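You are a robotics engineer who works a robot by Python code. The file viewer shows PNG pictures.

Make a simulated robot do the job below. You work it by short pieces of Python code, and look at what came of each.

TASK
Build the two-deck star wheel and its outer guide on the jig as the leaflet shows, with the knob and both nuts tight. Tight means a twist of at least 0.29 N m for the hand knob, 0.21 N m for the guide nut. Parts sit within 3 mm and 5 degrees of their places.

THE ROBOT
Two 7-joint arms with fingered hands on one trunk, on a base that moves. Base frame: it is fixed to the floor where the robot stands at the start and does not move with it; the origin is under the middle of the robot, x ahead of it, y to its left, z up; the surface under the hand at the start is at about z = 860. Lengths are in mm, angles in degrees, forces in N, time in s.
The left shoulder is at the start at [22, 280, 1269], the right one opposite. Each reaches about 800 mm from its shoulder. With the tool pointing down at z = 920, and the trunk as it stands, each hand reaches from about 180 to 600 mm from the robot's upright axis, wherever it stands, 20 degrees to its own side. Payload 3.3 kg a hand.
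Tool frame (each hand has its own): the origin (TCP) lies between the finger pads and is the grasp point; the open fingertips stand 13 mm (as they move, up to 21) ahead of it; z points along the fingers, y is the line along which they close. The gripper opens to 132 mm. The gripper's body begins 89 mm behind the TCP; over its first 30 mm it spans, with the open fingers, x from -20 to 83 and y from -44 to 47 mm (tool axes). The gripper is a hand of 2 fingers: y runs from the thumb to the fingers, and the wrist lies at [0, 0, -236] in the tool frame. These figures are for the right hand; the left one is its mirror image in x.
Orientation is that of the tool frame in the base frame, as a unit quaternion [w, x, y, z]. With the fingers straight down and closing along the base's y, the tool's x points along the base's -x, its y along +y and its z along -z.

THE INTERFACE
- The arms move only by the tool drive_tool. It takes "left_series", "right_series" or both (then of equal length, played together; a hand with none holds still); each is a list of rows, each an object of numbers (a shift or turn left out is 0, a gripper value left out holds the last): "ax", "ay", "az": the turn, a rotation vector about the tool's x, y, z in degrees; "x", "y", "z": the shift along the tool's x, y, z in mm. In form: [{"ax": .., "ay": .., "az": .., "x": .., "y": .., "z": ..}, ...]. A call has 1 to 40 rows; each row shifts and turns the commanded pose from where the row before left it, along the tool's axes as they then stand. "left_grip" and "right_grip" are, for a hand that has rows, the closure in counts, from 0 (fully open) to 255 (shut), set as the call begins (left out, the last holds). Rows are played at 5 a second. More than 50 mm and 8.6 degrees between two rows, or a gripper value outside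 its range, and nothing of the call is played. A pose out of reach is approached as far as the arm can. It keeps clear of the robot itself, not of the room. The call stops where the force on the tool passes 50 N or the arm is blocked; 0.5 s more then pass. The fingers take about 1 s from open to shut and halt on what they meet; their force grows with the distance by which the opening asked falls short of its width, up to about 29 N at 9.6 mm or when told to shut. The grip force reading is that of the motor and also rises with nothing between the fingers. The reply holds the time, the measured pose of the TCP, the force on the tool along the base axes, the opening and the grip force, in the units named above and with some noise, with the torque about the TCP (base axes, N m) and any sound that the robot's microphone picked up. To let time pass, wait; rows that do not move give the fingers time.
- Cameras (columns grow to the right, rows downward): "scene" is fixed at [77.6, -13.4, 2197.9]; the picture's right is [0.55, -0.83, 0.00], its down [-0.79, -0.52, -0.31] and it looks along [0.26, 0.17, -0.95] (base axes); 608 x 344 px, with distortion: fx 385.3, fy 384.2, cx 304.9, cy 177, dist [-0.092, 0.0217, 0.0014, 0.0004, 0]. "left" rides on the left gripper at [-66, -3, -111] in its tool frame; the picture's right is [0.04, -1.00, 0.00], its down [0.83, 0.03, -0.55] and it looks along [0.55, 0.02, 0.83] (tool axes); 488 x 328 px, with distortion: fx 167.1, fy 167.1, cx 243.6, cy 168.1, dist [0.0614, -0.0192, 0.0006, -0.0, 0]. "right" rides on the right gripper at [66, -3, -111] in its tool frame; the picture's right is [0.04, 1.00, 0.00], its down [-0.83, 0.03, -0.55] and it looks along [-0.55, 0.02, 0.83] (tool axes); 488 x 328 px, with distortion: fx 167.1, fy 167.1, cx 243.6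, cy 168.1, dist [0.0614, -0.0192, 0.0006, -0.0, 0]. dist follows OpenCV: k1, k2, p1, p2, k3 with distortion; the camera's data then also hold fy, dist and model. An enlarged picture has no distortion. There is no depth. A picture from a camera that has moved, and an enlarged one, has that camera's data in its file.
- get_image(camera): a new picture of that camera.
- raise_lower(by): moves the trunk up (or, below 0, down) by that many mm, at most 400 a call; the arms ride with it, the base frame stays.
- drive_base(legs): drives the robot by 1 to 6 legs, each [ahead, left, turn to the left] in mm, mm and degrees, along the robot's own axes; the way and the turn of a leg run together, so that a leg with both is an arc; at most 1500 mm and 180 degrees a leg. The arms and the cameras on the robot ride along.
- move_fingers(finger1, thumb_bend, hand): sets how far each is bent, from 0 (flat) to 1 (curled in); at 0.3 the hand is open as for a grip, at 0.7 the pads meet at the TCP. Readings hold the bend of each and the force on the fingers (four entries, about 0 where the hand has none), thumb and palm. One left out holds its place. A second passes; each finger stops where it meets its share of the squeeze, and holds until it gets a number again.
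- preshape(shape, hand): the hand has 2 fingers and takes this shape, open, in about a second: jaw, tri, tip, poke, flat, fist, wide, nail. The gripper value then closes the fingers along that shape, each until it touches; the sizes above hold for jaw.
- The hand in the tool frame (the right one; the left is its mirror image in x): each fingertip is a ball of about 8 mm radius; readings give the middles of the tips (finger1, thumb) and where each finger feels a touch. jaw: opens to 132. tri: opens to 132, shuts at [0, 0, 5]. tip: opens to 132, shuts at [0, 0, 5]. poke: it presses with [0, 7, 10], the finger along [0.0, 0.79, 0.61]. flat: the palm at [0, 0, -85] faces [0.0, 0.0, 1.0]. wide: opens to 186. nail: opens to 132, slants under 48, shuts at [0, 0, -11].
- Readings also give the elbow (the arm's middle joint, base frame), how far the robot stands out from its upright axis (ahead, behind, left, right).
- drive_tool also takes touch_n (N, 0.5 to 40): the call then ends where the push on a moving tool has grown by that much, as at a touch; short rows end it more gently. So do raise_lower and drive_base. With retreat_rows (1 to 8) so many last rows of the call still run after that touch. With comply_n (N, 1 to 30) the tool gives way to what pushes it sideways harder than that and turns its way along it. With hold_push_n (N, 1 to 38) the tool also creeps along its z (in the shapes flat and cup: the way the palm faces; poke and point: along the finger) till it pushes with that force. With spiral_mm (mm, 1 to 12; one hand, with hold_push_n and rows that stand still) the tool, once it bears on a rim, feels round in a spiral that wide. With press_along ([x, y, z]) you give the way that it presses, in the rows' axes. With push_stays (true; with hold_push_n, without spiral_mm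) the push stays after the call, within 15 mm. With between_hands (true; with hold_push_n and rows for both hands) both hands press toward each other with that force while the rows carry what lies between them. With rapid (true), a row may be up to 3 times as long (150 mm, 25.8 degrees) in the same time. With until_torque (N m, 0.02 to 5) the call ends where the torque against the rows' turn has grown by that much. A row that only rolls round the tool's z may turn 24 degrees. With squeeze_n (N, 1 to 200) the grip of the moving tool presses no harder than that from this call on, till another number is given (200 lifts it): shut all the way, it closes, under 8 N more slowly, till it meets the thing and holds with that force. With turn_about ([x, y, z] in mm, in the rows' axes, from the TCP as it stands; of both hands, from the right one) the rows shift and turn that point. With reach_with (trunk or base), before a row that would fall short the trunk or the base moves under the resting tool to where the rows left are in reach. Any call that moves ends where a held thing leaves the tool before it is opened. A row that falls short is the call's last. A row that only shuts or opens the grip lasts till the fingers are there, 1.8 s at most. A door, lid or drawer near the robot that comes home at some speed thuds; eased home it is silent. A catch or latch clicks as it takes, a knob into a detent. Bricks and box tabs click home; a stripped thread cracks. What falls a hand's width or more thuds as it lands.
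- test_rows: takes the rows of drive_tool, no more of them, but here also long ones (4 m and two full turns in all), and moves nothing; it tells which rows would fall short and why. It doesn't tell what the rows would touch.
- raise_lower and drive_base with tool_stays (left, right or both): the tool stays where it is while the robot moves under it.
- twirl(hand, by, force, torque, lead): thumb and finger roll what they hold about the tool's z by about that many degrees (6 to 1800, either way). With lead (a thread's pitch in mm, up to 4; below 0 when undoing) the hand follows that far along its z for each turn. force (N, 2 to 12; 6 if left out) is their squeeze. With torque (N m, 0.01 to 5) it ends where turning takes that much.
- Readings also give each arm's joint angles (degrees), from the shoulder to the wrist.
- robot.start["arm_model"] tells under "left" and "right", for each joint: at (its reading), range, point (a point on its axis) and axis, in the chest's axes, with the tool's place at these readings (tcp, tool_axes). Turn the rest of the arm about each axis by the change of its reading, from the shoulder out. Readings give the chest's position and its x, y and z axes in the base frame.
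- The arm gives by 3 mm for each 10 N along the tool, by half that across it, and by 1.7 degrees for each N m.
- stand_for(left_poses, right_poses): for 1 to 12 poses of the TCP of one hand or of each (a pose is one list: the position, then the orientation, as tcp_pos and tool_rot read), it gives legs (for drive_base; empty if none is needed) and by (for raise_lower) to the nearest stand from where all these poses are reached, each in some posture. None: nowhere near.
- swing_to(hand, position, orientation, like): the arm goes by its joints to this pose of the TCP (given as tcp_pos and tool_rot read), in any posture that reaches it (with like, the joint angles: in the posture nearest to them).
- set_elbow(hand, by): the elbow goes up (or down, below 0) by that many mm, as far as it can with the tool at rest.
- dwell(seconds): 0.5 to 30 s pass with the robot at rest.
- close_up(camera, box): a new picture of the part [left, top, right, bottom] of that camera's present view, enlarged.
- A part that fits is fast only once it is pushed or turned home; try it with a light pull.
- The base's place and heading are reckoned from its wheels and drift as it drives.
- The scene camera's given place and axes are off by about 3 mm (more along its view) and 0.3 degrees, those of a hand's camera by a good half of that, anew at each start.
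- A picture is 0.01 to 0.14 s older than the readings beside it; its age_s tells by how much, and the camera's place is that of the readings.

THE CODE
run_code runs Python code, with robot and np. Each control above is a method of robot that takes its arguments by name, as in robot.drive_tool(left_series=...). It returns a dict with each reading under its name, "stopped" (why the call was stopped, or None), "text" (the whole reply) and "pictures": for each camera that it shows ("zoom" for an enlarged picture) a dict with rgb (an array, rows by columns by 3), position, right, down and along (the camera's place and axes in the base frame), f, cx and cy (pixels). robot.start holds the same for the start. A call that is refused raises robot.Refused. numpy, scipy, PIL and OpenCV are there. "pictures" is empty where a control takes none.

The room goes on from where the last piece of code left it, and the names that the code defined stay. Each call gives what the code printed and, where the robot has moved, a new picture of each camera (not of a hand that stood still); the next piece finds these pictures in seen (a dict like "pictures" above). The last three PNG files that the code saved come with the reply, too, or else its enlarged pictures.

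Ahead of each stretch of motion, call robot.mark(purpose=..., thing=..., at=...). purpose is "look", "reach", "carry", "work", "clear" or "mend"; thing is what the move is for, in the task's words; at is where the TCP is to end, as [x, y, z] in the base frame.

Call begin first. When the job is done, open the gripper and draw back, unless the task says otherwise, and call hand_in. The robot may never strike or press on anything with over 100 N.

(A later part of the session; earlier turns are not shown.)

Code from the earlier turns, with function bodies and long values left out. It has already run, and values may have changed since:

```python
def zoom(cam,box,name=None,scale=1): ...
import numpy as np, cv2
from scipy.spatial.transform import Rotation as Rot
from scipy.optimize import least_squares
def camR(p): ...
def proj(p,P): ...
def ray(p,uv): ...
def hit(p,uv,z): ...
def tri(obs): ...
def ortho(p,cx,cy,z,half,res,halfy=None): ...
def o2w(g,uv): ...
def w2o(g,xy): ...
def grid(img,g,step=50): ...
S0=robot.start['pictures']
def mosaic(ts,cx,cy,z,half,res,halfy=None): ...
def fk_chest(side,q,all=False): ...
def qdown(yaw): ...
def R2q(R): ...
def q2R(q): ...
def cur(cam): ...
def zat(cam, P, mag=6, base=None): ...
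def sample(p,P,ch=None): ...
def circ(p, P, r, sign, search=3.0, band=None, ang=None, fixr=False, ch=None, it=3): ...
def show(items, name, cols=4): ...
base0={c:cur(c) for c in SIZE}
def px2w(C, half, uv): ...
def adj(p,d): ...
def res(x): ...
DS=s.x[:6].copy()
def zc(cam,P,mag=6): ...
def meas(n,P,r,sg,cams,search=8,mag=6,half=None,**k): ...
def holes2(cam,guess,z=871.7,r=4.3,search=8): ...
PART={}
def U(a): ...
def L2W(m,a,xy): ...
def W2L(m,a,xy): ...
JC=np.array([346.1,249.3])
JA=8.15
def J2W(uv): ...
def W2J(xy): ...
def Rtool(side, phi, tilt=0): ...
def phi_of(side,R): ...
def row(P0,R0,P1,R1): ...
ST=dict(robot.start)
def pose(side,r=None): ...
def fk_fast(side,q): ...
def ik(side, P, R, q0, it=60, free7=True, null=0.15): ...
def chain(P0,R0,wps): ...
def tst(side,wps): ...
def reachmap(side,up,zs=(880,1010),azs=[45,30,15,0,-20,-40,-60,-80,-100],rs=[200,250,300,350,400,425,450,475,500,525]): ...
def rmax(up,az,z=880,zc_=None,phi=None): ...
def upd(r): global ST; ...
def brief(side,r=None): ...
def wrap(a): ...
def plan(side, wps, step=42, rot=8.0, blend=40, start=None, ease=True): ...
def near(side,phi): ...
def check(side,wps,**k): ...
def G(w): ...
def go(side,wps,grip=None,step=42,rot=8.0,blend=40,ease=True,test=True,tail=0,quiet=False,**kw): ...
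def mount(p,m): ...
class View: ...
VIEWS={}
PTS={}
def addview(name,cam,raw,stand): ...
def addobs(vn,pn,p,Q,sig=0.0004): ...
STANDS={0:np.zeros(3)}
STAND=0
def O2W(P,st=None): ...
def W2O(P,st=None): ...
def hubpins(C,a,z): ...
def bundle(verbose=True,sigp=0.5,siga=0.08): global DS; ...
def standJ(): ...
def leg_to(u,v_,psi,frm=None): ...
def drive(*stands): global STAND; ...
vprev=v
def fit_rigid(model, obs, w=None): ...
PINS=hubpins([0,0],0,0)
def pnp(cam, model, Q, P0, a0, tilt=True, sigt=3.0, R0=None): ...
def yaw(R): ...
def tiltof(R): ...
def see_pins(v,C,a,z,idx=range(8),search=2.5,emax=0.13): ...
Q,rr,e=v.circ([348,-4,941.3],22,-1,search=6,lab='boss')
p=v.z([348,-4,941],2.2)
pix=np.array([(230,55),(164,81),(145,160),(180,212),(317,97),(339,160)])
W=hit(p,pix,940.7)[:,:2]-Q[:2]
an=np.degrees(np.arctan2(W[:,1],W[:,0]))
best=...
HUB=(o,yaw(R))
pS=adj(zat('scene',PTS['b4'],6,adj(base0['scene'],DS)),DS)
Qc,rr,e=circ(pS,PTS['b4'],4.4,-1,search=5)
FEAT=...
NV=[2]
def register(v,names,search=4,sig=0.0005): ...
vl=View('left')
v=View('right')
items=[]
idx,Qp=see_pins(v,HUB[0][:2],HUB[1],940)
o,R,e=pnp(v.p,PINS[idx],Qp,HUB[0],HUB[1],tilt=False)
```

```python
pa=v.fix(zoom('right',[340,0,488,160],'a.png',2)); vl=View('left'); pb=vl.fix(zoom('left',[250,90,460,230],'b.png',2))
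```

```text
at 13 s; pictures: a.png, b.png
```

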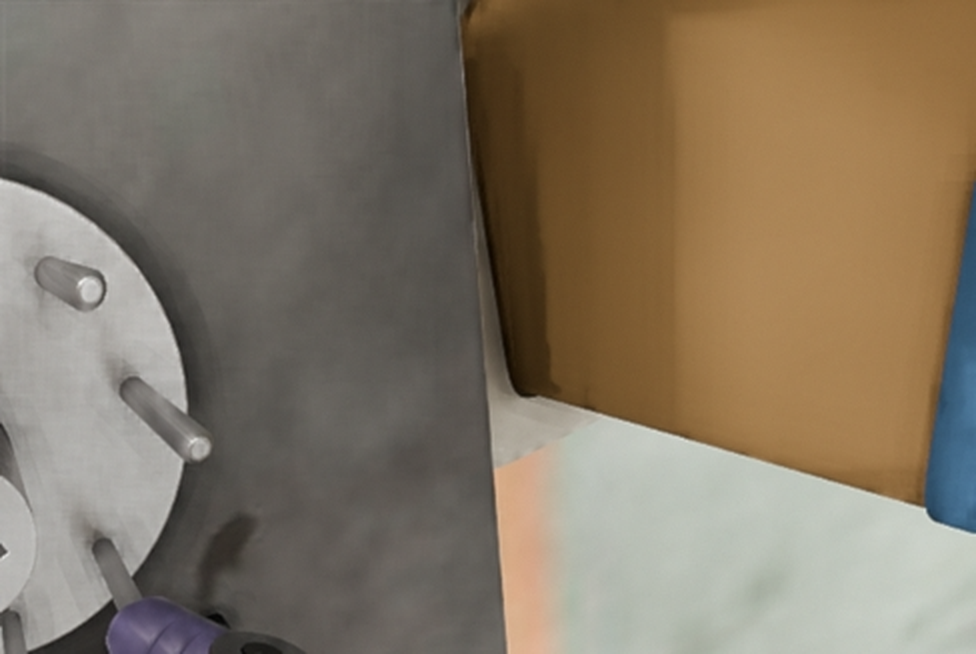

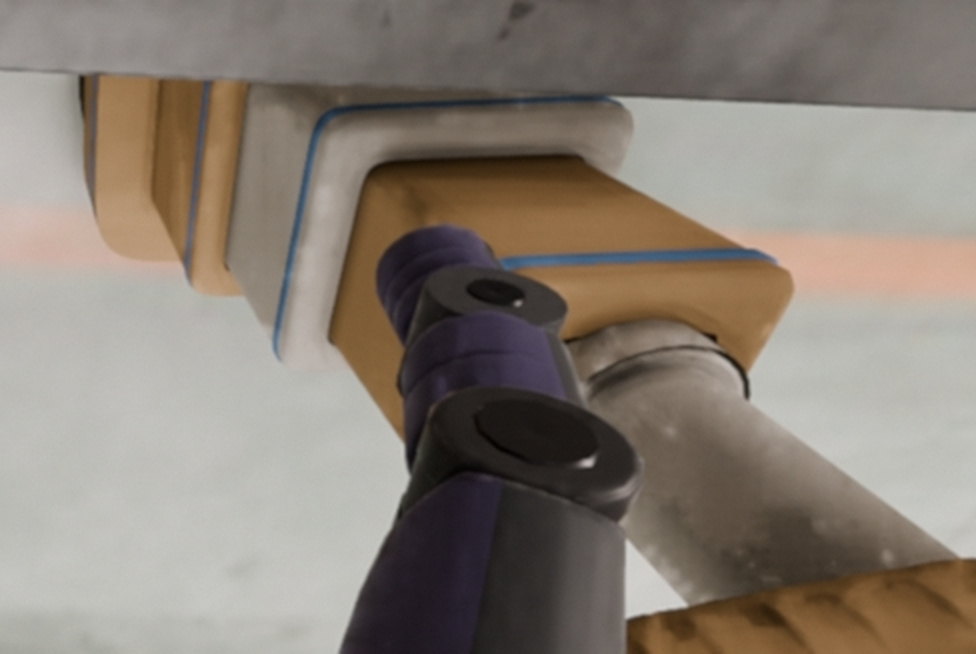

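```python
def torob(P):
    x,y,h=ST['robot x, y, heading']; P=np.array(P,float); P[:2]=W2L(np.array([x,y]),h,P[:2]); return P
X,e=tri([(pa,np.array([520,395])/2),(pb,np.array([372,166])/2)]); print('inner stage FL bottom',torob(X),e)
for z in [X[2]]:
    print('FR bottom',torob(hit(pb,np.array([582,155])/2,z)),'BL',torob(hit(pb,np.array([330,340])/2,z)))
    print('grey',[torob(hit(pb,np.array(u)/2,z-15)) for u in [(322,112),(612,98),(278,355)]])
for z in [900,950,1000]: print(z,'stripe L',torob(hit(pa,np.array([928,512])/2,z)),'stripe R',torob(hit(pb,np.array([775,260])/2,z)))
for z in [150,250,350]: print(z,[torob(hit(pb,np.array(u)/2,z)) for u in [(82,90),(95,215),(140,258),(205,90),(188,280)]])
print('edge',W2J(O2W(hit(pa,np.array([(462,60),(505,640)])/2,861.6))))
```

```text
inner stage FL bottom [ 89.87  89.51 711.53] [0.05 0.05]
FR bottom [ 92.28 -84.17 711.53] BL [-83.24  89.75 711.53]
grey [array([132.58, 134.41, 696.53]), array([ 134.35, -102.03,  696.53]), array([-108.63,  130.77,  696.53])]
900 stripe L [ 96.8   81.46 900.  ] stripe R [ 87.99 -90.66 900.  ]
950 stripe L [149.67  26.91 950.  ] stripe R [115.   -36.03 950.  ]
1000 stripe L [ 202.53  -27.64 1000.  ] stripe R [ 142.01   18.6  1000.  ]
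150 [array([ 12.78, 272.57, 150.  ]), array([-187.82,  245.69,  150.  ]), array([-268.71,  166.83,  150.  ]), array([  5.29,  88.98, 150.  ]), array([-314.02,   81.48,  150.  ])]
250 [array([ 39.45, 283.81, 250.  ]), array([-144.52,  259.16,  250.  ]), array([-218.71,  186.83,  250.  ]), array([ 32.59, 115.44, 250.  ]), array([-260.26,  108.55,  250.  ])]
350 [array([ 66.12, 295.04, 350.  ]), array([-101.22,  272.62,  350.  ]), array([-168.7 ,  206.83,  350.  ]), array([ 59.88, 141.89, 350.  ]), array([-206.51,  135.63,  350.  ])]
edge [[-199.65 -277.45]
 [-198.7   -81.85]]
at 13 s; pictures: none, as the robot has not moved
```

```python
def drive(*stands,**kw):
    global STAND
    legs=[]; f=None
    for s_ in stands: legs.append(leg_to(*s_,frm=f)); f=s_
    print('legs',np.array(legs)); r=upd(robot.drive_base(legs=legs,**kw))
    k=max(STANDS)+1; STANDS[k]=STANDS[STAND].copy(); STAND=k
    print('stand',standJ(),r['stopped'],'t',r['t'],r['stands out'],extra(r)); return r
def extra(r): return [l for l in r['text'].split('\n') if not l.startswith(('left','right','t:','trunk','chest','stands','robot x'))]
def shoulder(side,s0=None):
    s0=standJ() if s0 is None else s0; return L2W(np.array(s0[:2],float),s0[2],np.array([22,280. if side=='left' else -280.]))
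def polar(side,uv,s0=None):
    s0=standJ() if s0 is None else s0; d=np.array(uv,float)-shoulder(side,s0); az=wrap(np.degrees(np.arctan2(d[1],d[0]))-s0[2])
    return int(np.linalg.norm(d)),int(az if side=='right' else -az)
S=(-385,-195,42)
print([polar('right',t,S) for t in [W2J([347,-3]),(0,0),(245,-447),(0,-115)]])
r=drive(S,tool_stays='right'); brief('right')
```

```text
[(201, 1), (428, 22), (430, -49), (328, 14)]
legs [[-1.97  2.64 37.43]]
stand [-382.24 -195.6    43.17] None t 18.9 [361.0, 301.0, 553.0, 524.0] []
t18.9 right [348.7   3.9 990. ] phi -110.78 tilt [-0.13  0.19] F [0.7, -0.2, -0.2] T [-0.01, -0.01, -0.03] w 61.9 g 0.1 
    J [95.0, 40.2, -129.8, 137.5, -60.4, -23.5, 72.0] tips [[-0.3, 39.3, 5.1], [0.4, -39.7, 4.6]] stop: None {}
at 19 s; pictures: scene, right, left
```

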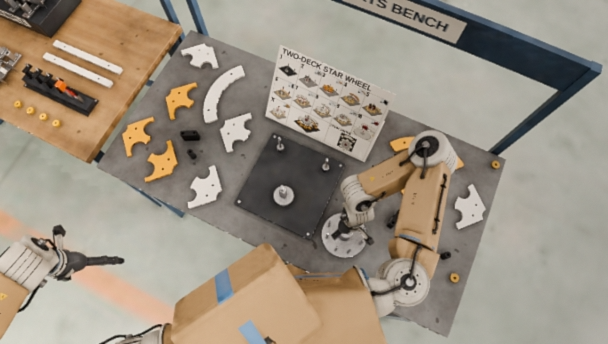

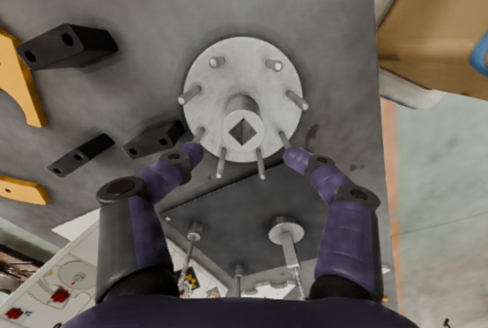

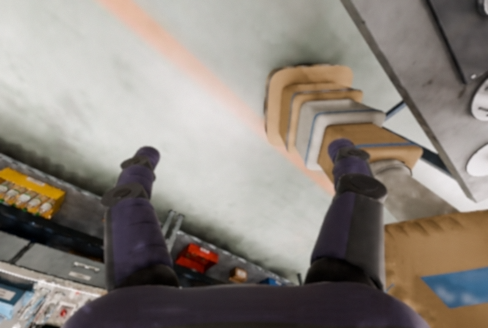

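```python
zoom('left',[250,20,488,200],'b.png',2)
v=View('right'); items=[]
vn,got=register(v,['b1','b2','b3','b4','colR','colL','flange','stud','wL2a'],search=8)
Q,rr,e=v.circ([348,-2,941],22,-1,search=8,lab='boss'); print(Q,rr,e)
idx,Qp=see_pins(v,Q[:2],23.5,940); o,R,e=pnp(v.p,PINS[idx],Qp,HUB[0],HUB[1],tilt=False); print(idx,o,yaw(R),e)
show(items,'a.png',6); bundle()
```

```text
b1 [4.78 7.72] 4.68 0.24 rejected
   b2 [1.5  3.09] 4.54 0.25 rejected
   b3 [0.36 7.48] 4.58 0.13 
   b4 [-2.45  6.87] 3.73 0.41 rejected
   colR [-0.2   7.18] 12.22 0.15 rejected
   colL [-1.56  7.38] 12.45 0.29 rejected
   flange [-1.42  6.  ] 35.26 0.11 
   stud [-1.82 -1.11] 4.91 0.08 rejected
   wL2a [-4.04  9.27] 4.2 0.17 rejected
[348.6    2.86 941.  ] 21.83250476321893 0.06123591480059609
[1, 2, 4, 5, 6, 7] [348.46   2.66 940.72] 23.807525678011267 [0.09 0.03 0.13 0.02 0.09 0.06]
cost 16.9 76 DS [-1.51  0.42  1.66 -0.09 -0.25 -0.06] 
right [ 0.81  0.7   1.79 -0.1  -0.06  0.13] [0.69 1.   1.21 0.06 0.08 0.1 ] 
left [-0.45  3.12  1.   -0.21  0.06  0.12] [1.18 1.21 1.31 0.09 0.09 0.11] 
stands {0: array([0., 0., 0.]), 1: array([ 1.67, -1.16, -0.28]), 2: array([ 3.11, -5.87, -0.81])}
   0r [ 0.07 -0.37 -0.38 -0.    0.01 -0.09]
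   0l [ 0.07  0.08 -0.06  0.   -0.02 -0.02]
   1r [ 0.1   0.27 -0.15  0.02 -0.07  0.02]
   2r [-0.2   0.01  0.28 -0.05  0.03  0.11]
   3r [ 0.28  0.19  0.71  0.04 -0.01 -0.09]
   4l [-0.25 -0.1   0.12 -0.03  0.05  0.01]
   5r [-0.03 -0.09 -0.18  0.01 -0.01  0.04]
   6r [ 0.   -0.   -0.35 -0.04  0.02 -0.  ]
bad []
at 19 s; pictures: b.png
```

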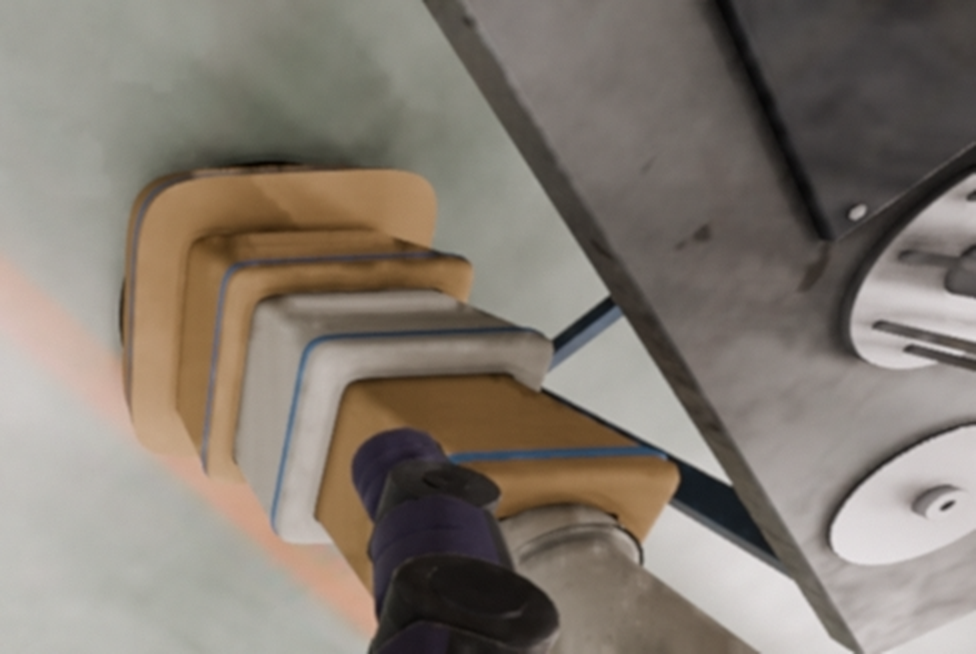

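```python
def hubpose(v,C,a,ztop,tilt=True,search=3):
    idx,Qp=see_pins(v,C[:2],a,ztop,search=search); o,R,e=pnp(v.p,PINS[idx],Qp,[C[0],C[1],ztop],a,tilt=tilt)
    P,Rt=pose(v.cam,v.st); print('pins',idx,'top centre',o,'yaw %.2f'%yaw(R),'tilt',tiltof(R),'res',e,'\n   in tool',Rt.T@(o-P),'axis in tool',np.degrees(Rt.T@R[:,2])[:2]); return o,R
v=View('right'); items=[]; o,R=hubpose(v,[348.5,2.7],23.8,940.7,tilt=False)
r=go('right',[([o[0],o[1],914],near('right',yaw(R)+225))],step=25,tail=1)
v=View('right'); items=[]; o,R=hubpose(v,o,yaw(R),940.7,tilt=False)
Q,rr,e=v.circ([o[0],o[1],941.3],22,-1,lab='boss'); print(Q,rr,e)
show(items,'a.png',5)
```

```text
pins [1, 2, 4, 5, 6, 7] top centre [348.48   2.68 940.55] yaw 23.76 tilt [-0. -0.] res [0.03 0.06 0.07 0.05 0.05 0.05] 
   in tool [ 1.33 -0.39 49.44] axis in tool [-0.13  0.19]
t21.0 right [349.    3.7 913.1] phi -111.35 tilt [-0.12 -0.22] F [-0.9, -0.1, 0.8] T [0.0, 0.0, -0.01] w 61.9 g 0.0 
    J [77.0, 41.5, -124.4, 123.5, -56.9, -30.8, 58.6] tips [[-0.3, 39.3, 5.1], [0.4, -39.7, 4.6]] stop: None {}
pins [0, 1, 2, 3, 5, 6, 7] top centre [346.74   2.5  939.88] yaw 23.71 tilt [-0. -0.] res [0.29 0.11 0.17 0.03 0.19 0.11 0.04] 
   in tool [  2.06   1.68 -26.77] axis in tool [0.25 0.03]
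[346.84   2.63 941.3 ] 22.091732206368164 0.05809442409941212
at 21 s; pictures: scene, right, a.png
```

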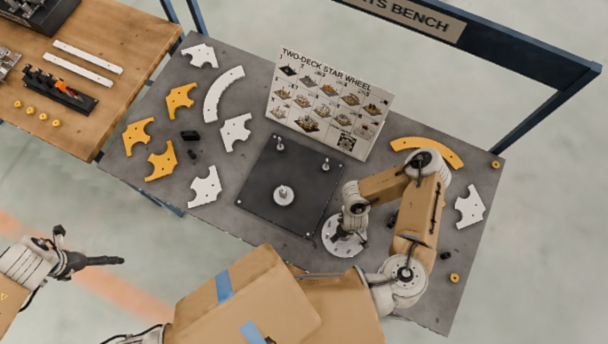

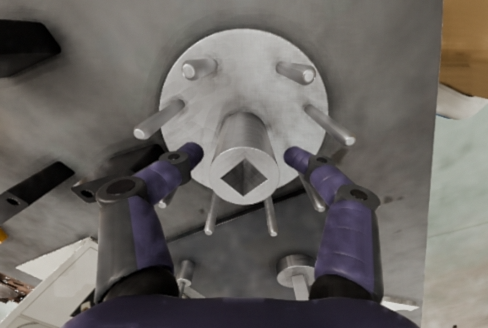

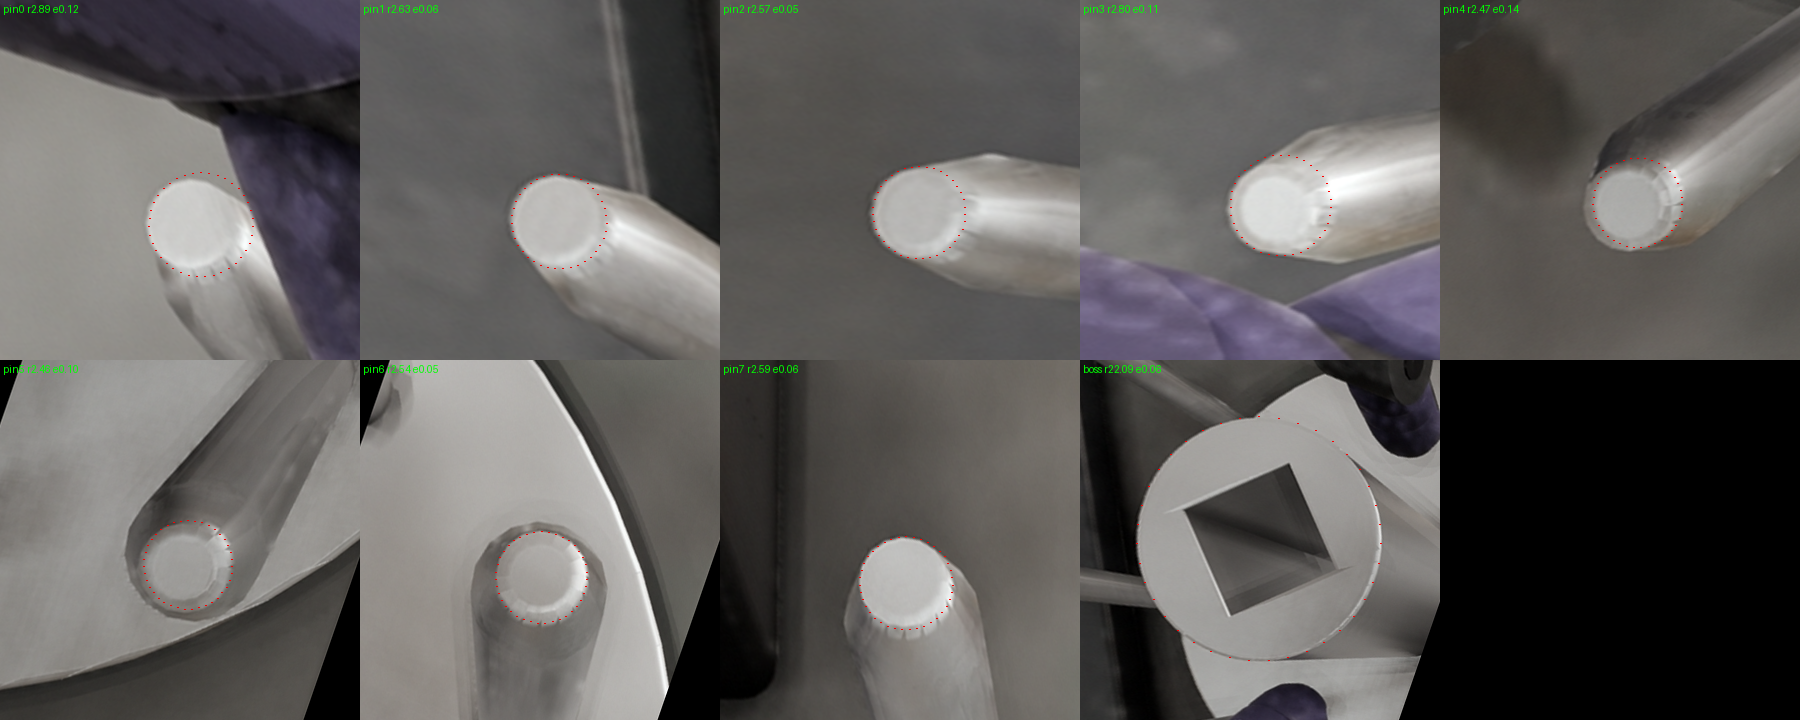

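```python
r=upd(robot.drive_tool(right_series=[dict(x=1.6,y=1.7)]+[dict(x=0.)]*4,right_grip=255)); brief('right'); print(r.get('right_touch'),r['right_finger forces'])
v=View('right'); items=[]; o,R=hubpose(v,o,yaw(R),940.3)
r=upd(robot.drive_tool(right_series=[dict(z=-3.5),dict(z=-3.5)])); brief('right'); print(r.get('right_touch'),r['right_finger forces'])
v=View('right'); items=[]; o,R=hubpose(v,o,yaw(R),940.3+5)
r=upd(robot.dwell(seconds=2)); brief('right'); print(r.get('right_touch'),r['right_finger forces'],r.get('right_mean force'))
v=View('right'); items=[]; o,R=hubpose(v,o,yaw(R),o[2])
show(items,'a.png',4)
```

```text
t22.5 right [346.3   1.7 913.6] phi -111.35 tilt [-0.28 -0.19] F [-0.5, -0.2, 0.1] T [0.02, 0.02, 0.01] w 38.6 g 29.1 
    J [76.7, 41.1, -124.4, 123.8, -57.1, -31.3, 59.3] tips [[0.1, 25.1, 4.6], [-0.9, -31.5, 4.8]] stop: None {}
[[-0.7, 19.0, 5.1], [0.5, -24.9, 4.0]] [4.8, 0.0, 0.1, 0.1, 4.7, 0.0]
pins [1, 2, 5, 6, 7] top centre [347.64   2.42 940.29] yaw 23.82 tilt [-0.2  -0.09] res [0.04 0.04 0.04 0.05 0.04] 
   in tool [ -1.03  -0.89 -26.69] axis in tool [0.44 0.34]
t23.5 right [345.4   1.9 920.8] phi -111.35 tilt [-0.28 -0.19] F [0.0, -0.2, -6.4] T [-0.03, 0.0, 0.01] w 38.4 g 29.4 
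    J [77.7, 41.3, -124.1, 125.5, -58.4, -31.1, 61.0] tips [[0.8, 24.1, 5.2], [0.3, -29.0, 3.9]] stop: None {}
[[-0.1, 20.1, 5.1], [0.2, -24.0, 3.6]] [26.2, 0.0, 0.0, 0.0, 26.0, 0.1]
pins [1, 2, 4, 5, 6, 7] top centre [346.56   1.76 946.92] yaw 23.03 tilt [0.27 0.95] res [0.02 0.06 0.09 0.17 0.11 0.04] 
   in tool [ -0.17  -1.04 -26.13] axis in tool [-0.7   0.29]
t25.5 right [345.3   1.8 920.7] phi -111.35 tilt [-0.28 -0.19] F [0.0, -0.1, -7.8] T [-0.01, 0.03, 0.0] w 38.4 g 28.8 
    J [77.7, 41.3, -124.1, 125.5, -58.4, -31.1, 61.0] tips [[0.8, 24.1, 5.2], [0.3, -29.0, 3.9]] stop: None {}
[[0.3, 19.4, 5.6], [-0.4, -24.6, 3.7]] [26.0, 0.0, 0.0, 0.0, 26.1, 0.0] [0.14, -0.31, -7.87]
pins [1, 2, 4, 5, 6, 7] top centre [346.44   1.52 946.76] yaw 23.04 tilt [0.11 0.67] res [0.02 0.02 0.04 0.06 0.07 0.03] 
   in tool [ -0.02  -1.07 -26.06] axis in tool [-0.38  0.34]
at 25 s; pictures: scene, right, a.png
```

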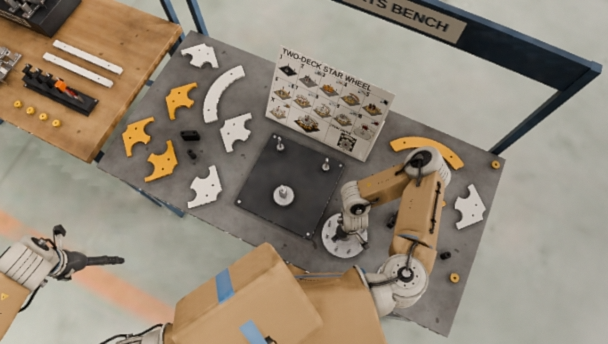

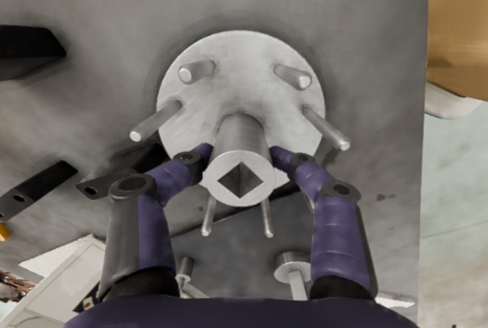

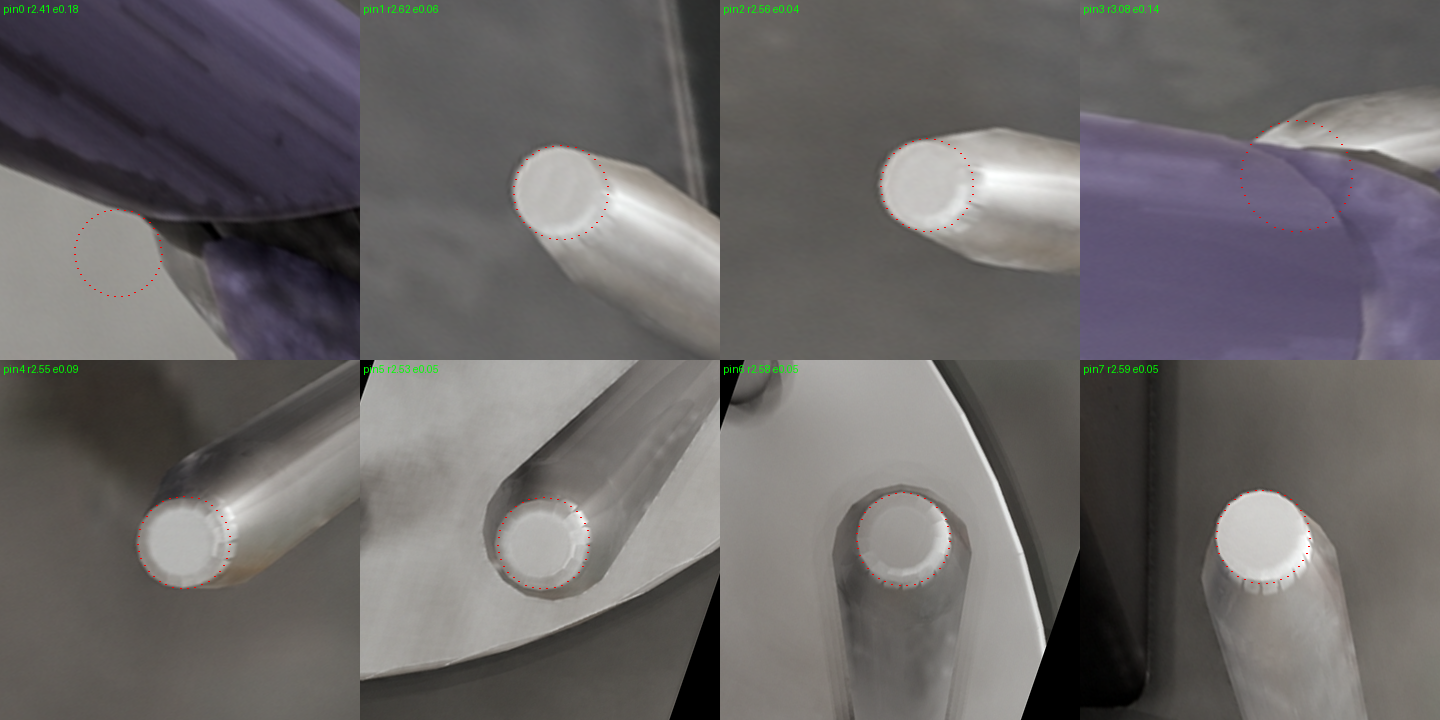

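```python
NM={}
for c in ['right','left']:
    P,R=pose(c,robot.start); p=S0[c]; NM[c]=(R.T@(p['position']-P),R.T@camR(p).T)
print(NM)
def tool_from_cam(cam,raw):
    t,Rc=NM[cam]; R=camR(raw).T@Rc.T; return raw['position']-R@t,R
def refresh(side):
    raw=cur(side); P,R=tool_from_cam(side,raw); d=P-pose(side)[0]
    ST[side+'_tcp_pos']=list(P); ST[side+'_tool_rot']=R2q(R); return d
_old=View.__init__
def _init(s,cam,n=1):
    _old(s,cam,n)
    if cam!='scene':
        P,R=tool_from_cam(cam,s.raw); s.drift=P-pose(cam)[0]; ST[cam+'_tcp_pos']=list(P); ST[cam+'_tool_rot']=R2q(R); s.st=dict(ST); s.P,s.R=P,R
View.__init__=_init
print(refresh('right'))
C=W2O(np.r_[JC,0])[:2]; f=near('right',phi_of('right',pose('right')[1])+(JA-STANDS[STAND][2]-23.04)); P=pose('right')[0]
wps=[([P[0],P[1]+10,985],f+10),([C[0],C[1]-125,1062],f+3),([C[0],C[1],1062],f)]
print(C,check('right',wps+[([C[0],C[1],944],f)],step=25))
robot.mark(purpose='carry',thing='hub',at=[float(C[0]),float(C[1]),944])
r=go('right',wps,step=22); print(r['right_finger forces'],extra(r))
```

```text
{'right': (array([  66.22,   -2.7 , -112.17]), array([[ 0.04, -0.83, -0.55],
       [ 1.  ,  0.04,  0.02],
       [ 0.  , -0.55,  0.83]])), 'left': (array([ -66.5 ,   -3.85, -112.49]), array([[ 0.04,  0.83,  0.55],
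       [-1.  ,  0.03,  0.03],
       [ 0.  , -0.55,  0.83]]))}
[-0.28 -0.16 -1.01]
[342.91 255.12] (True, 'every row is in reach', 19)
t29.5 right [ 341.   257.  1062.4] phi -125.33 tilt [0.51 0.26] F [0.1, -0.5, -8.2] T [0.03, 0.01, 0.05] w 38.3 g 28.7 
    J [101.0, 5.3, -114.3, 82.6, -68.3, 13.0, 74.5] tips [[0.8, 24.1, 5.2], [0.3, -29.0, 3.9]] stop: None {}
[26.1, 0.1, 0.0, 0.0, 26.1, 0.0] []
at 30 s; pictures: scene, right
```

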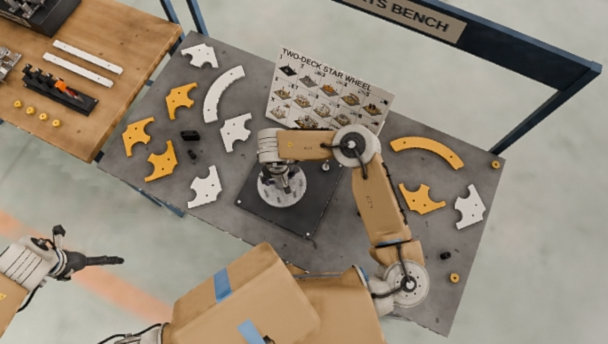

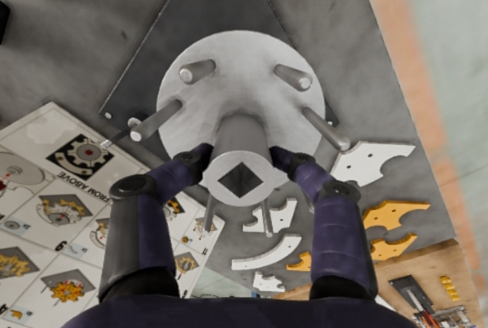

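```python
def rel(r,cam,p):
    P,R=pose(cam,r); return R.T@(p['position']-P), np.degrees(Rot.from_matrix((R.T@camR(p).T)@NM[cam][1].T).as_rotvec())
print('reply',rel(r,'right',r['pictures']['right']),'seen',rel(r,'right',seen['right']),'now',rel(r,'right',cur('right')))
print('start base0',rel(robot.start,'right',base0['right']),rel(robot.start,'left',base0['left']))
print('prev',rel(vprev.st,'right',vprev.raw),'left',rel(vl.st,'left',vl.raw))
print(robot.get_image(camera='right')['text'])
```

```text
Traceback (most recent call last):
  File "code43", line 4, in <module>
    print('reply',rel(r,'right',r['pictures']['right']),'seen',rel(r,'right',seen['right']),'now',rel(r,'right',cur('right')))
                                ~~~~~~~~~~~~~^^^^^^^^^
KeyError: 'right'
at 30 s; pictures: none, as the robot has not moved
```

```python
print('seen',rel(r,'right',seen['right']),'now',rel(r,'right',cur('right')))
print('start base0',rel(robot.start,'right',base0['right']),rel(robot.start,'left',base0['left']))
print('prev',rel(vprev.st,'right',vprev.raw),'left',rel(vl.st,'left',vl.raw))
print(robot.get_image(camera='right')['text'])
for i in range(3): p=cur('right'); print(p['position'],p['along'],p['age_s'])
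```

```text
seen (array([  65.21,   -3.08, -112.57]), array([-0.03, -0.02,  0.17])) now (array([  65.21,   -3.08, -112.57]), array([-0.03, -0.02,  0.17]))
start base0 (array([  66.22,   -2.7 , -112.17]), array([0., 0., 0.])) (array([ -66.5 ,   -3.85, -112.49]), array([0., 0., 0.]))
prev (array([  66.33,   -3.14, -112.29]), array([-0.18,  0.08,  0.14])) left (array([ -67.44,   -3.28, -112.21]), array([0.15, 0.08, 0.  ]))
taken
[ 304.8  201.5 1174.4] [ 0.31  0.47 -0.83] 0.024
[ 304.8  201.5 1174.4] [ 0.31  0.47 -0.83] 0.024
[ 304.8  201.5 1174.4] [ 0.31  0.47 -0.83] 0.024
at 30 s; pictures: none, as the robot has not moved
```

```python
NM0={c:NM[c] for c in NM}; NMS={'right':[np.r_[66.22,-2.7,-112.17,0,0,0],np.r_[66.33,-3.14,-112.29,-.18,.08,.14],np.r_[65.21,-3.08,-112.57,-.03,-.02,.17]],'left':[np.r_[-66.5,-3.85,-112.49,0,0,0],np.r_[-67.44,-3.28,-112.21,.15,.08,0],np.r_[-66,-3,-112.3,0,0,0]]}
def setNM():
    for c in NMS:
        m=np.mean(NMS[c],0); NM[c]=(m[:3],Rot.from_rotvec(np.radians(m[3:])).as_matrix()@NM0[c][1])
setNM(); LASTT={}
def _init(s,cam,n=1):
    _old(s,cam,n)
    if cam!='scene':
        if LASTT.get(cam)!=ST['t']:
            LASTT[cam]=ST['t']; P,R=pose(cam); x=np.r_[R.T@(s.raw['position']-P),np.degrees(Rot.from_matrix((R.T@camR(s.raw).T)@NM0[cam][1].T).as_rotvec())]
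            if np.linalg.norm(x[:3]-NM[cam][0])<2: NMS[cam].append(x); setNM()
        P,R=tool_from_cam(cam,s.raw); s.drift=P-pose(cam)[0]; ST[cam+'_tcp_pos']=list(P); ST[cam+'_tool_rot']=R2q(R); s.st=dict(ST); s.P,s.R=P,R
View.__init__=_init; LASTT['right']=ST['t']
def locate(v,names,search=4,keep=True,sigxy=10,sigth=1.0,quiet=False,lax=1.0):
    # finds known points; returns a map from world to this view's frame (rigid, 6 dof with priors)
    W=[];Q=[];got=[];sg_=[]
    for n in names:
        r_,sg=FEAT.get(n,(2.5,-1) if n[:2]=='jp' else (4.3,1)); P=W2O(PTS[n])
        if not v.sees(P): continue
        q,rr,e=v.circ(P,r_,sg,search=min(search,2.5) if n in('stud','postR','postL') or n[:2]=='jp' else search,lab=n)
        ok=e<(0.2 if n[0]=='b' else 0.13)*lax and abs(rr-r_)<0.08*r_+0.15
        if ok: W.append(P);Q.append(q);got.append(n)
    W=np.array(W);Q=np.array(Q); C=v.p['position']
    if len(W)==0: print('nothing found'); return (lambda P:W2O(P)),0.
    D=Q-C; dist=np.linalg.norm(D,axis=1,keepdims=True); D=D/dist; c0=v.P
    def T(x,P): return c0+x[:3]+(np.asarray(P,float)-c0)@Rot.from_rotvec(np.radians(x[3:])).as_matrix().T
    def f(x): return np.r_[(np.cross(T(x,W)-C,D)/(0.05+0.0005*dist)).ravel(),x/[sigxy,sigxy,0.8,0.1,0.1,sigth]]
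    so=least_squares(f,np.zeros(6),loss='soft_l1',f_scale=2); x=so.x
    e=np.linalg.norm(np.cross(T(x,W)-C,D),axis=1)
    if not quiet: print('located',dict(zip(got,e.round(2))),'shift',x)
    if keep:
        NV[0]+=1; vn='%d%s'%(NV[0],v.cam[0]); addview(vn,v.cam,v.raw,STAND)
        for n,q,ee,dd in zip(got,Q,e,dist[:,0]):
            if ee<0.3+0.002*dd: addobs(vn,n,v.p,q,0.0005+0.05/dd)
    st=STAND; v.got=got; v.x=x
    v.T=lambda P:T(x,W2O(P,st)); v.dyaw=x[5]-STANDS[st][2]
    return v.T,v.dyaw
for n,q in PART.items():
    if 'H' in q:
        for k,H in zip('ab',q['H']):
            if n+k not in PTS:
                # same scene ray, with the present scene fit
                PTS[n+k]=H+np.r_[(PTS['oRa']-PART['oR']['H'][0])[:2]*0.5+(PTS['wL1a']-PART['wL1']['H'][0])[:2]*0.5,PTS['oRa'][2]-871.7]
print({k:PTS[k] for k in ['stud','flange','colR','colL','b1','b2','b3','b4','oRa','wL1a']})
v=View('right'); items=[]
T,dy=locate(v,['b1','b2','b3','b4','colR','colL','wL1a','wL1b','wL2a','oL1b','oL2a'],search=5)
print('stud',T(PTS['stud']),'yaw',JA+dy)
o,R=hubpose(v,v.P+v.R@np.array([0,-1.07,-26.06]),9,v.P[2]+26.06)
print('hub bottom',o-79*R[:,2])
show(items,'a.png',6)
```

```text
{'stud': array([345.24, 249.52, 997.38]), 'flange': array([345.22, 249.51, 891.08]), 'colR': array([514.13, 181.26, 901.33]), 'colL': array([488.59, 361.53, 901.33]), 'b1': array([242.12, 371.31, 875.7 ]), 'b2': array([279.93, 103.69, 875.7 ]), 'b3': array([557.48, 142.96, 875.69]), 'b4': array([519.57, 410.42, 875.69]), 'oRa': array([ 590.51, -147.27,  871.32]), 'wL1a': array([238.34, 488.87, 871.33])}
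located {'b1': np.float64(0.03), 'b3': np.float64(0.03), 'colR': np.float64(0.03), 'wL1a': np.float64(0.05), 'wL1b': np.float64(0.12), 'oL1b': np.float64(0.1), 'oL2a': np.float64(0.09)} shift [-1.44 -0.64 -0.23  0.05  0.01  0.07]
stud [340.6  254.74 997.15] yaw 9.027875955116793
pins [2, 4, 6, 7] top centre [ 343.04  257.14 1089.76] yaw 8.55 tilt [-0.36  0.56] res [0.03 0.04 0.04 0.01] 
   in tool [ -0.77  -1.47 -27.07] axis in tool [-0.8   0.32]
hub bottom [ 343.54  256.36 1010.76]
at 30 s; pictures: none, as the robot has not moved
```

```python
def Rz(a): return Rot.from_euler('z',a,degrees=True).as_matrix()
def toolfor(v,o,R,o2,R2):
    D=R2@R.T; return np.asarray(o2)+D@(v.P-o),D@v.R
def line(side,wps,grip=None,tail=0,quiet=False,test=True,**kw):
    # wps: [(P,R,n rows)], straight pieces
    P0,R0=pose(side); ps=[]; Pa,Ra=P0,R0
    for P,R,n in wps:
        w=Rot.from_matrix(R@Ra.T).as_rotvec()
        for k in range(1,n+1): ps.append((Pa+(np.asarray(P)-Pa)*k/n,Rot.from_rotvec(w*k/n).as_matrix()@Ra))
        Pa,Ra=np.asarray(P,float),R
    rows=chain(P0,R0,ps)+[dict(x=0.)]*tail
    if test:
        t=robot.test_rows(**{side+'_series':rows})['text']; assert 'every row is in reach' in t,t
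    a={side+'_series':rows}
    if grip is not None: a[side+'_grip']=grip
    r=upd(robot.drive_tool(**a,**kw))
    if not quiet: brief(side); print('    fingers',r[side+'_finger forces'],r.get(side+'_mean force'),extra(r))
    return r
DZ=np.array([0,0,1.])
ob=o-79*R[:,2]; tg=T(PTS['stud'])
P1,R1=toolfor(v,ob,R,[tg[0],tg[1],1004],Rz(JA+dy))
r=line('right',[(P1,R1,2),(P1-40*DZ,R1,6)],touch_n=6,tail=1)
v=View('right'); items=[]; print(v.drift)
T,dy=locate(v,['b1','b2','b3','b4','colR','colL','wL1a','wL1b','oL1b','oL2a'],search=5)
print('stud',T(PTS['stud']),'yaw',JA+dy)
o,R=hubpose(v,v.P+v.R@np.array([-.5,-1.3,-26.8]),9,v.P[2]+26.8)
print('hub bottom',o-79*R[:,2])
show(items,'a.png',6)
```

```text
t32.0 right [ 339.2  251.  1015.9] phi -124.72 tilt [-0.01  0.77] F [0.3, 0.6, -7.8] T [-0.03, 0.03, 0.0] w 38.3 g 29.1 
    J [94.9, 5.6, -116.3, 81.7, -64.3, 7.5, 73.4] tips [[0.8, 24.1, 5.2], [0.3, -29.0, 3.9]] stop: None {}
    fingers [26.1, 0.1, 0.0, 0.0, 26.1, 0.0] None []
[-1.16  0.92 -1.35]
located {'b3': np.float64(0.06), 'b4': np.float64(0.13), 'colR': np.float64(0.11), 'colL': np.float64(0.13), 'wL1a': np.float64(0.02), 'wL1b': np.float64(0.11), 'oL1b': np.float64(0.01), 'oL2a': np.float64(0.06)} shift [-1.85 -0.64 -0.71  0.07 -0.02  0.03]
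stud [340.2  254.72 996.68] yaw 8.983814808920165
pins [1, 4, 5, 6, 7] top centre [ 339.63  251.59 1041.42] yaw 8.92 tilt [-0.02  0.81] res [0.05 0.07 0.06 0.2  0.07] 
   in tool [ -0.98  -1.29 -26.87] axis in tool [-1.39  0.91]
hub bottom [339.66 250.47 962.42]
at 32 s; pictures: scene, right
```

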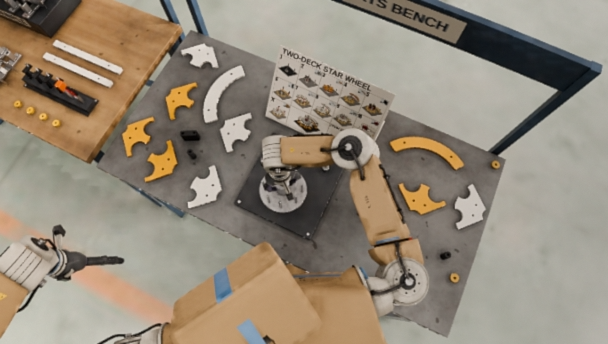

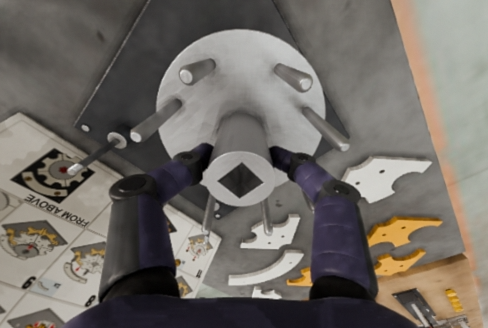

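```python
ob=o-79*R[:,2]; tg=T(PTS['stud'])
Rm=Rot.from_rotvec(0.6*Rot.from_matrix(R@Rz(yaw(R)).T).as_rotvec()).as_matrix()@Rz(yaw(R)); ob=o-40*R[:,2]-39*Rm[:,2]
P1,R1=toolfor(v,ob,Rm,[tg[0],tg[1],ob[2]],Rz(JA+dy)); print(P1-v.P)
r=line('right',[(P1,R1,1),(P1,R1,1),(P1-12*DZ,R1,4),(P1-75*DZ,R1,13)],touch_n=6)
v=View('right'); items=[]; print(v.drift)
T,dy=locate(v,['b1','b2','b3','b4','colR','colL','wL1a','wL1b','oL1b','oL2a'],search=5)
print('stud',T(PTS['stud']),'yaw',JA+dy)
o,R=hubpose(v,v.P+v.R@np.array([-.5,-1.3,-26.8]),9,v.P[2]+26.8)
print('hub bottom',o-79*R[:,2])
```

```text
[0.56 3.58 0.01]
t36.6 right [339.8 254.9 945.2] phi -124.72 tilt [-0.17  1.07] F [1.1, -1.7, -7.6] T [0.03, -0.01, 0.06] w 38.3 g 28.8 
    J [86.7, 1.8, -122.7, 71.9, -56.4, 5.8, 69.4] tips [[0.8, 24.1, 5.2], [0.3, -29.0, 3.9]] stop: stopped in row 19 (right hand): the force on the tool changed by as much as was asked; the commanded pose now lies on the row's line, as far along as the tool got {}
    fingers [25.9, 0.0, 0.1, 0.0, 27.0, 0.0] None ["stopped in row 19 (right hand): the force on the tool changed by as much as was asked; the commanded pose now lies on the row's line, as far along as the tool got"]
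[-0.9   0.66 -0.51]
located {'b1': np.float64(0.03), 'b3': np.float64(0.07), 'b4': np.float64(0.19), 'colR': np.float64(0.08), 'wL1a': np.float64(0.03), 'wL1b': np.float64(0.1), 'oL1b': np.float64(0.05), 'oL2a': np.float64(0.02)} shift [-2.   -0.59  0.24  0.08  0.04  0.05]
stud [340.08 254.66 997.62] yaw 9.003090449491625
pins [1, 2, 4, 5, 6, 7] top centre [340.36 254.96 970.74] yaw 8.38 tilt [ 0.39 -0.17] res [0.04 0.01 0.04 0.08 0.09 0.06] 
   in tool [ -0.7   -1.14 -26.07] axis in tool [-0.86  0.47]
hub bottom [339.82 255.19 891.75]
at 37 s; pictures: scene, right, 1126_zoom.png, 1127_zoom.png, 1128_zoom.png
```

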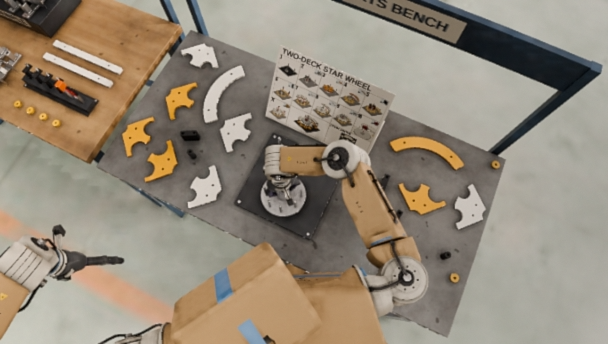

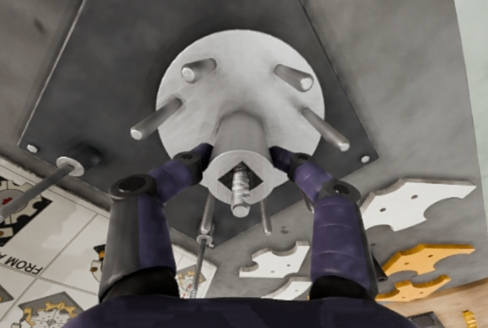

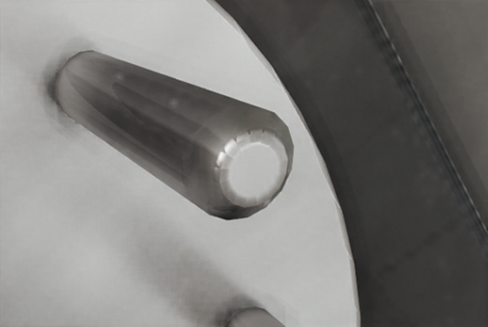

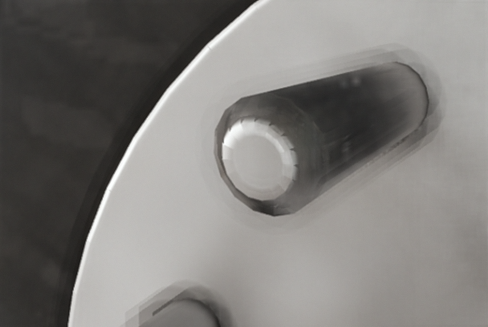

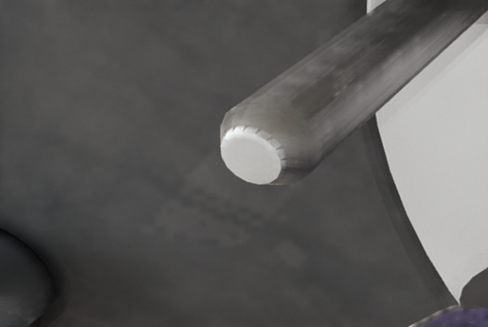

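```python
def OW(xy,z): return W2O(np.r_[np.asarray(xy,float)[:2],z])
def OJ(uv,z): return OW(J2W(uv),z)
def OA(a): return a-STANDS[STAND][2]
def segpose(n):
    A,B=PTS[n+'a'],PTS[n+'b']; m=(A+B)[:2]/2; d=(B-A)[:2]; a=np.degrees(np.arctan2(d[1],d[0]))+90
    if abs(wrap(a-PART[n]['a']))>90: a+=180
    return m,wrap(a)
m,a=segpose('oR'); gW=m+57.24*U(a); P=pose('right')[0]; f0=near('right',235); f=near('right',OA(a)+180)
print(standJ(),polar('right',W2J(gW)),polar('right',(115.5,0)))
w1=[(P+80*DZ,f0),(OW(gW,1000),f),(OW(gW,874),f)]
w2=[(OW(gW,1010),f),(OJ((115.5,0),1010),f-1.5),(OJ((115.5,0),913),f-1.5)]
print(check('right',w1)); print(check('right',w1+w2))
```

```text
[-383.24 -196.97   42.64] (424, -50) (486, 10)
(True, 'every row is in reach', 18)
(True, 'every row is in reach', 33)
at 37 s; pictures: scene
```

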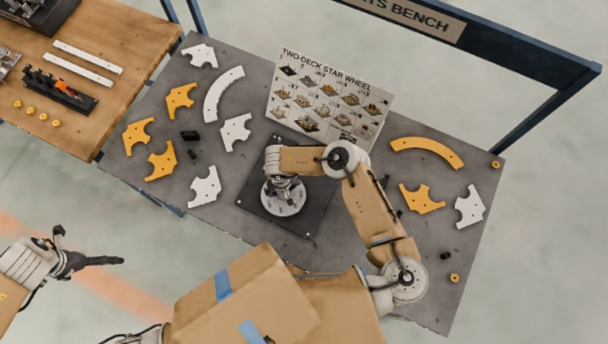

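```python
def mark(purpose,thing,at): robot.mark(purpose=purpose,thing=thing,at=[round(float(x),1) for x in at])
def go(side,wps,grip=None,step=42,rot=8.0,blend=40,ease=True,test=True,head=0,tail=0,quiet=False,**kw):
    ps,st=plan(side,wps,step,rot,blend,ease=ease); rows=[dict(x=0.)]*head+chain(*st,ps)+[dict(x=0.)]*tail
    assert len(rows)<=40,len(rows)
    if test:
        t=robot.test_rows(**{side+'_series':rows})['text']
        assert 'every row is in reach' in t,t
    a={side+'_series':rows}
    if grip is not None: a[side+'_grip']=grip
    r=upd(robot.drive_tool(**a,**kw))
    if not quiet: brief(side); print('    aim',np.array(wps[-1][0]),round(wrap(wps[-1][1]),2),'fingers',r[side+'_finger forces'],extra(r))
    return r
P=pose('right')[0]; f0=phi_of('right',pose('right')[1]); f=near('right',OA(a)+180)
mark('clear','hub',P+85*DZ)
r=go('right',[(P+85*DZ,f0)],grip=G(58),head=3,step=35)
v=View('right'); items=[]
T,dy=locate(v,['b1','b2','b3','b4','colR','colL','stud','wL1a','wL1b','oL1b','oL2a'],search=4)
idx,Qp=see_pins(v,T(PTS['stud'])[:2],8.5,970.3); o,R,e=pnp(v.p,PINS[idx],Qp,T(PTS['stud'])-27*DZ,8.5,tilt=False); print(idx,o,yaw(R),e,'stud',T(PTS['stud']),'hub yaw world',yaw(R)-dy)
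vn=list(VIEWS)[-1]; HA=yaw(R)-dy; HC=PTS['stud'][:2]+(o-T(PTS['stud']))[:2]
for i,Pn in enumerate(hubpins(HC,HA,o[2]-(T(PTS['stud'])-PTS['stud'])[2])): PTS['jp%d'%i]=Pn
for i,q in zip(idx,Qp): addobs(vn,'jp%d'%i,v.p,q,0.0008)
print(HC,HA,PTS['jp0'])
mark('reach','orange segment',OW(gW,874))
r=go('right',[(OJ((100,-200),1025),f0+(f-f0)*.45),(OW(gW,975),f),(OW(gW,912),f)],grip=G(46),tail=1)
```

```text
t39.1 right [ 337.8  256.5 1026.3] phi -124.72 tilt [0.45 0.37] F [-0.1, -0.6, -0.3] T [-0.03, 0.02, -0.02] w 58.1 g 0.1 
    J [96.6, 4.3, -116.1, 80.4, -65.6, 10.0, 73.3] tips [[0.6, 36.8, 4.9], [0.1, -37.9, 4.7]] stop: None {}
    aim [ 338.9   255.56 1029.69] -124.81 fingers [0.0, 0.0, 0.1, 0.0, 0.1, 0.0] []
located {'b1': np.float64(0.09), 'b3': np.float64(0.03), 'b4': np.float64(0.04), 'colR': np.float64(0.1), 'colL': np.float64(0.08), 'stud': np.float64(0.03), 'wL1a': np.float64(0.08), 'wL1b': np.float64(0.09), 'oL1b': np.float64(0.09), 'oL2a': np.float64(0.1)} shift [-0.91 -1.21  0.3   0.12 -0.02  0.15]
[1, 2, 4, 5, 6, 7] [341.22 254.58 970.68] 8.487909514210266 [0.05 0.14 0.04 0.07 0.05 0.05] stud [341.15 254.19 997.68] hub yaw world 7.530949378406682
[345.31 249.9 ] 7.530949378406682 [405.85 236.52 970.38]
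t43.4 right [ 652.2 -149.9  912.7] phi -169.79 tilt [-0.21 -0.25] F [-0.5, -0.1, 0.1] T [0.04, 0.02, -0.01] w 46.0 g 0.1 
    J [80.1, 69.2, -126.2, 66.7, -46.1, 13.0, 45.4] tips [[0.1, 31.3, 5.1], [0.8, -31.9, 4.5]] stop: None {}
    aim [ 652.93 -148.86  912.  ] -169.94 fingers [0.0, 0.0, 0.0, 0.0, 0.0, 0.1] []
at 43 s; pictures: scene, right, 1151_zoom.png, 1152_zoom.png, 1153_zoom.png
```

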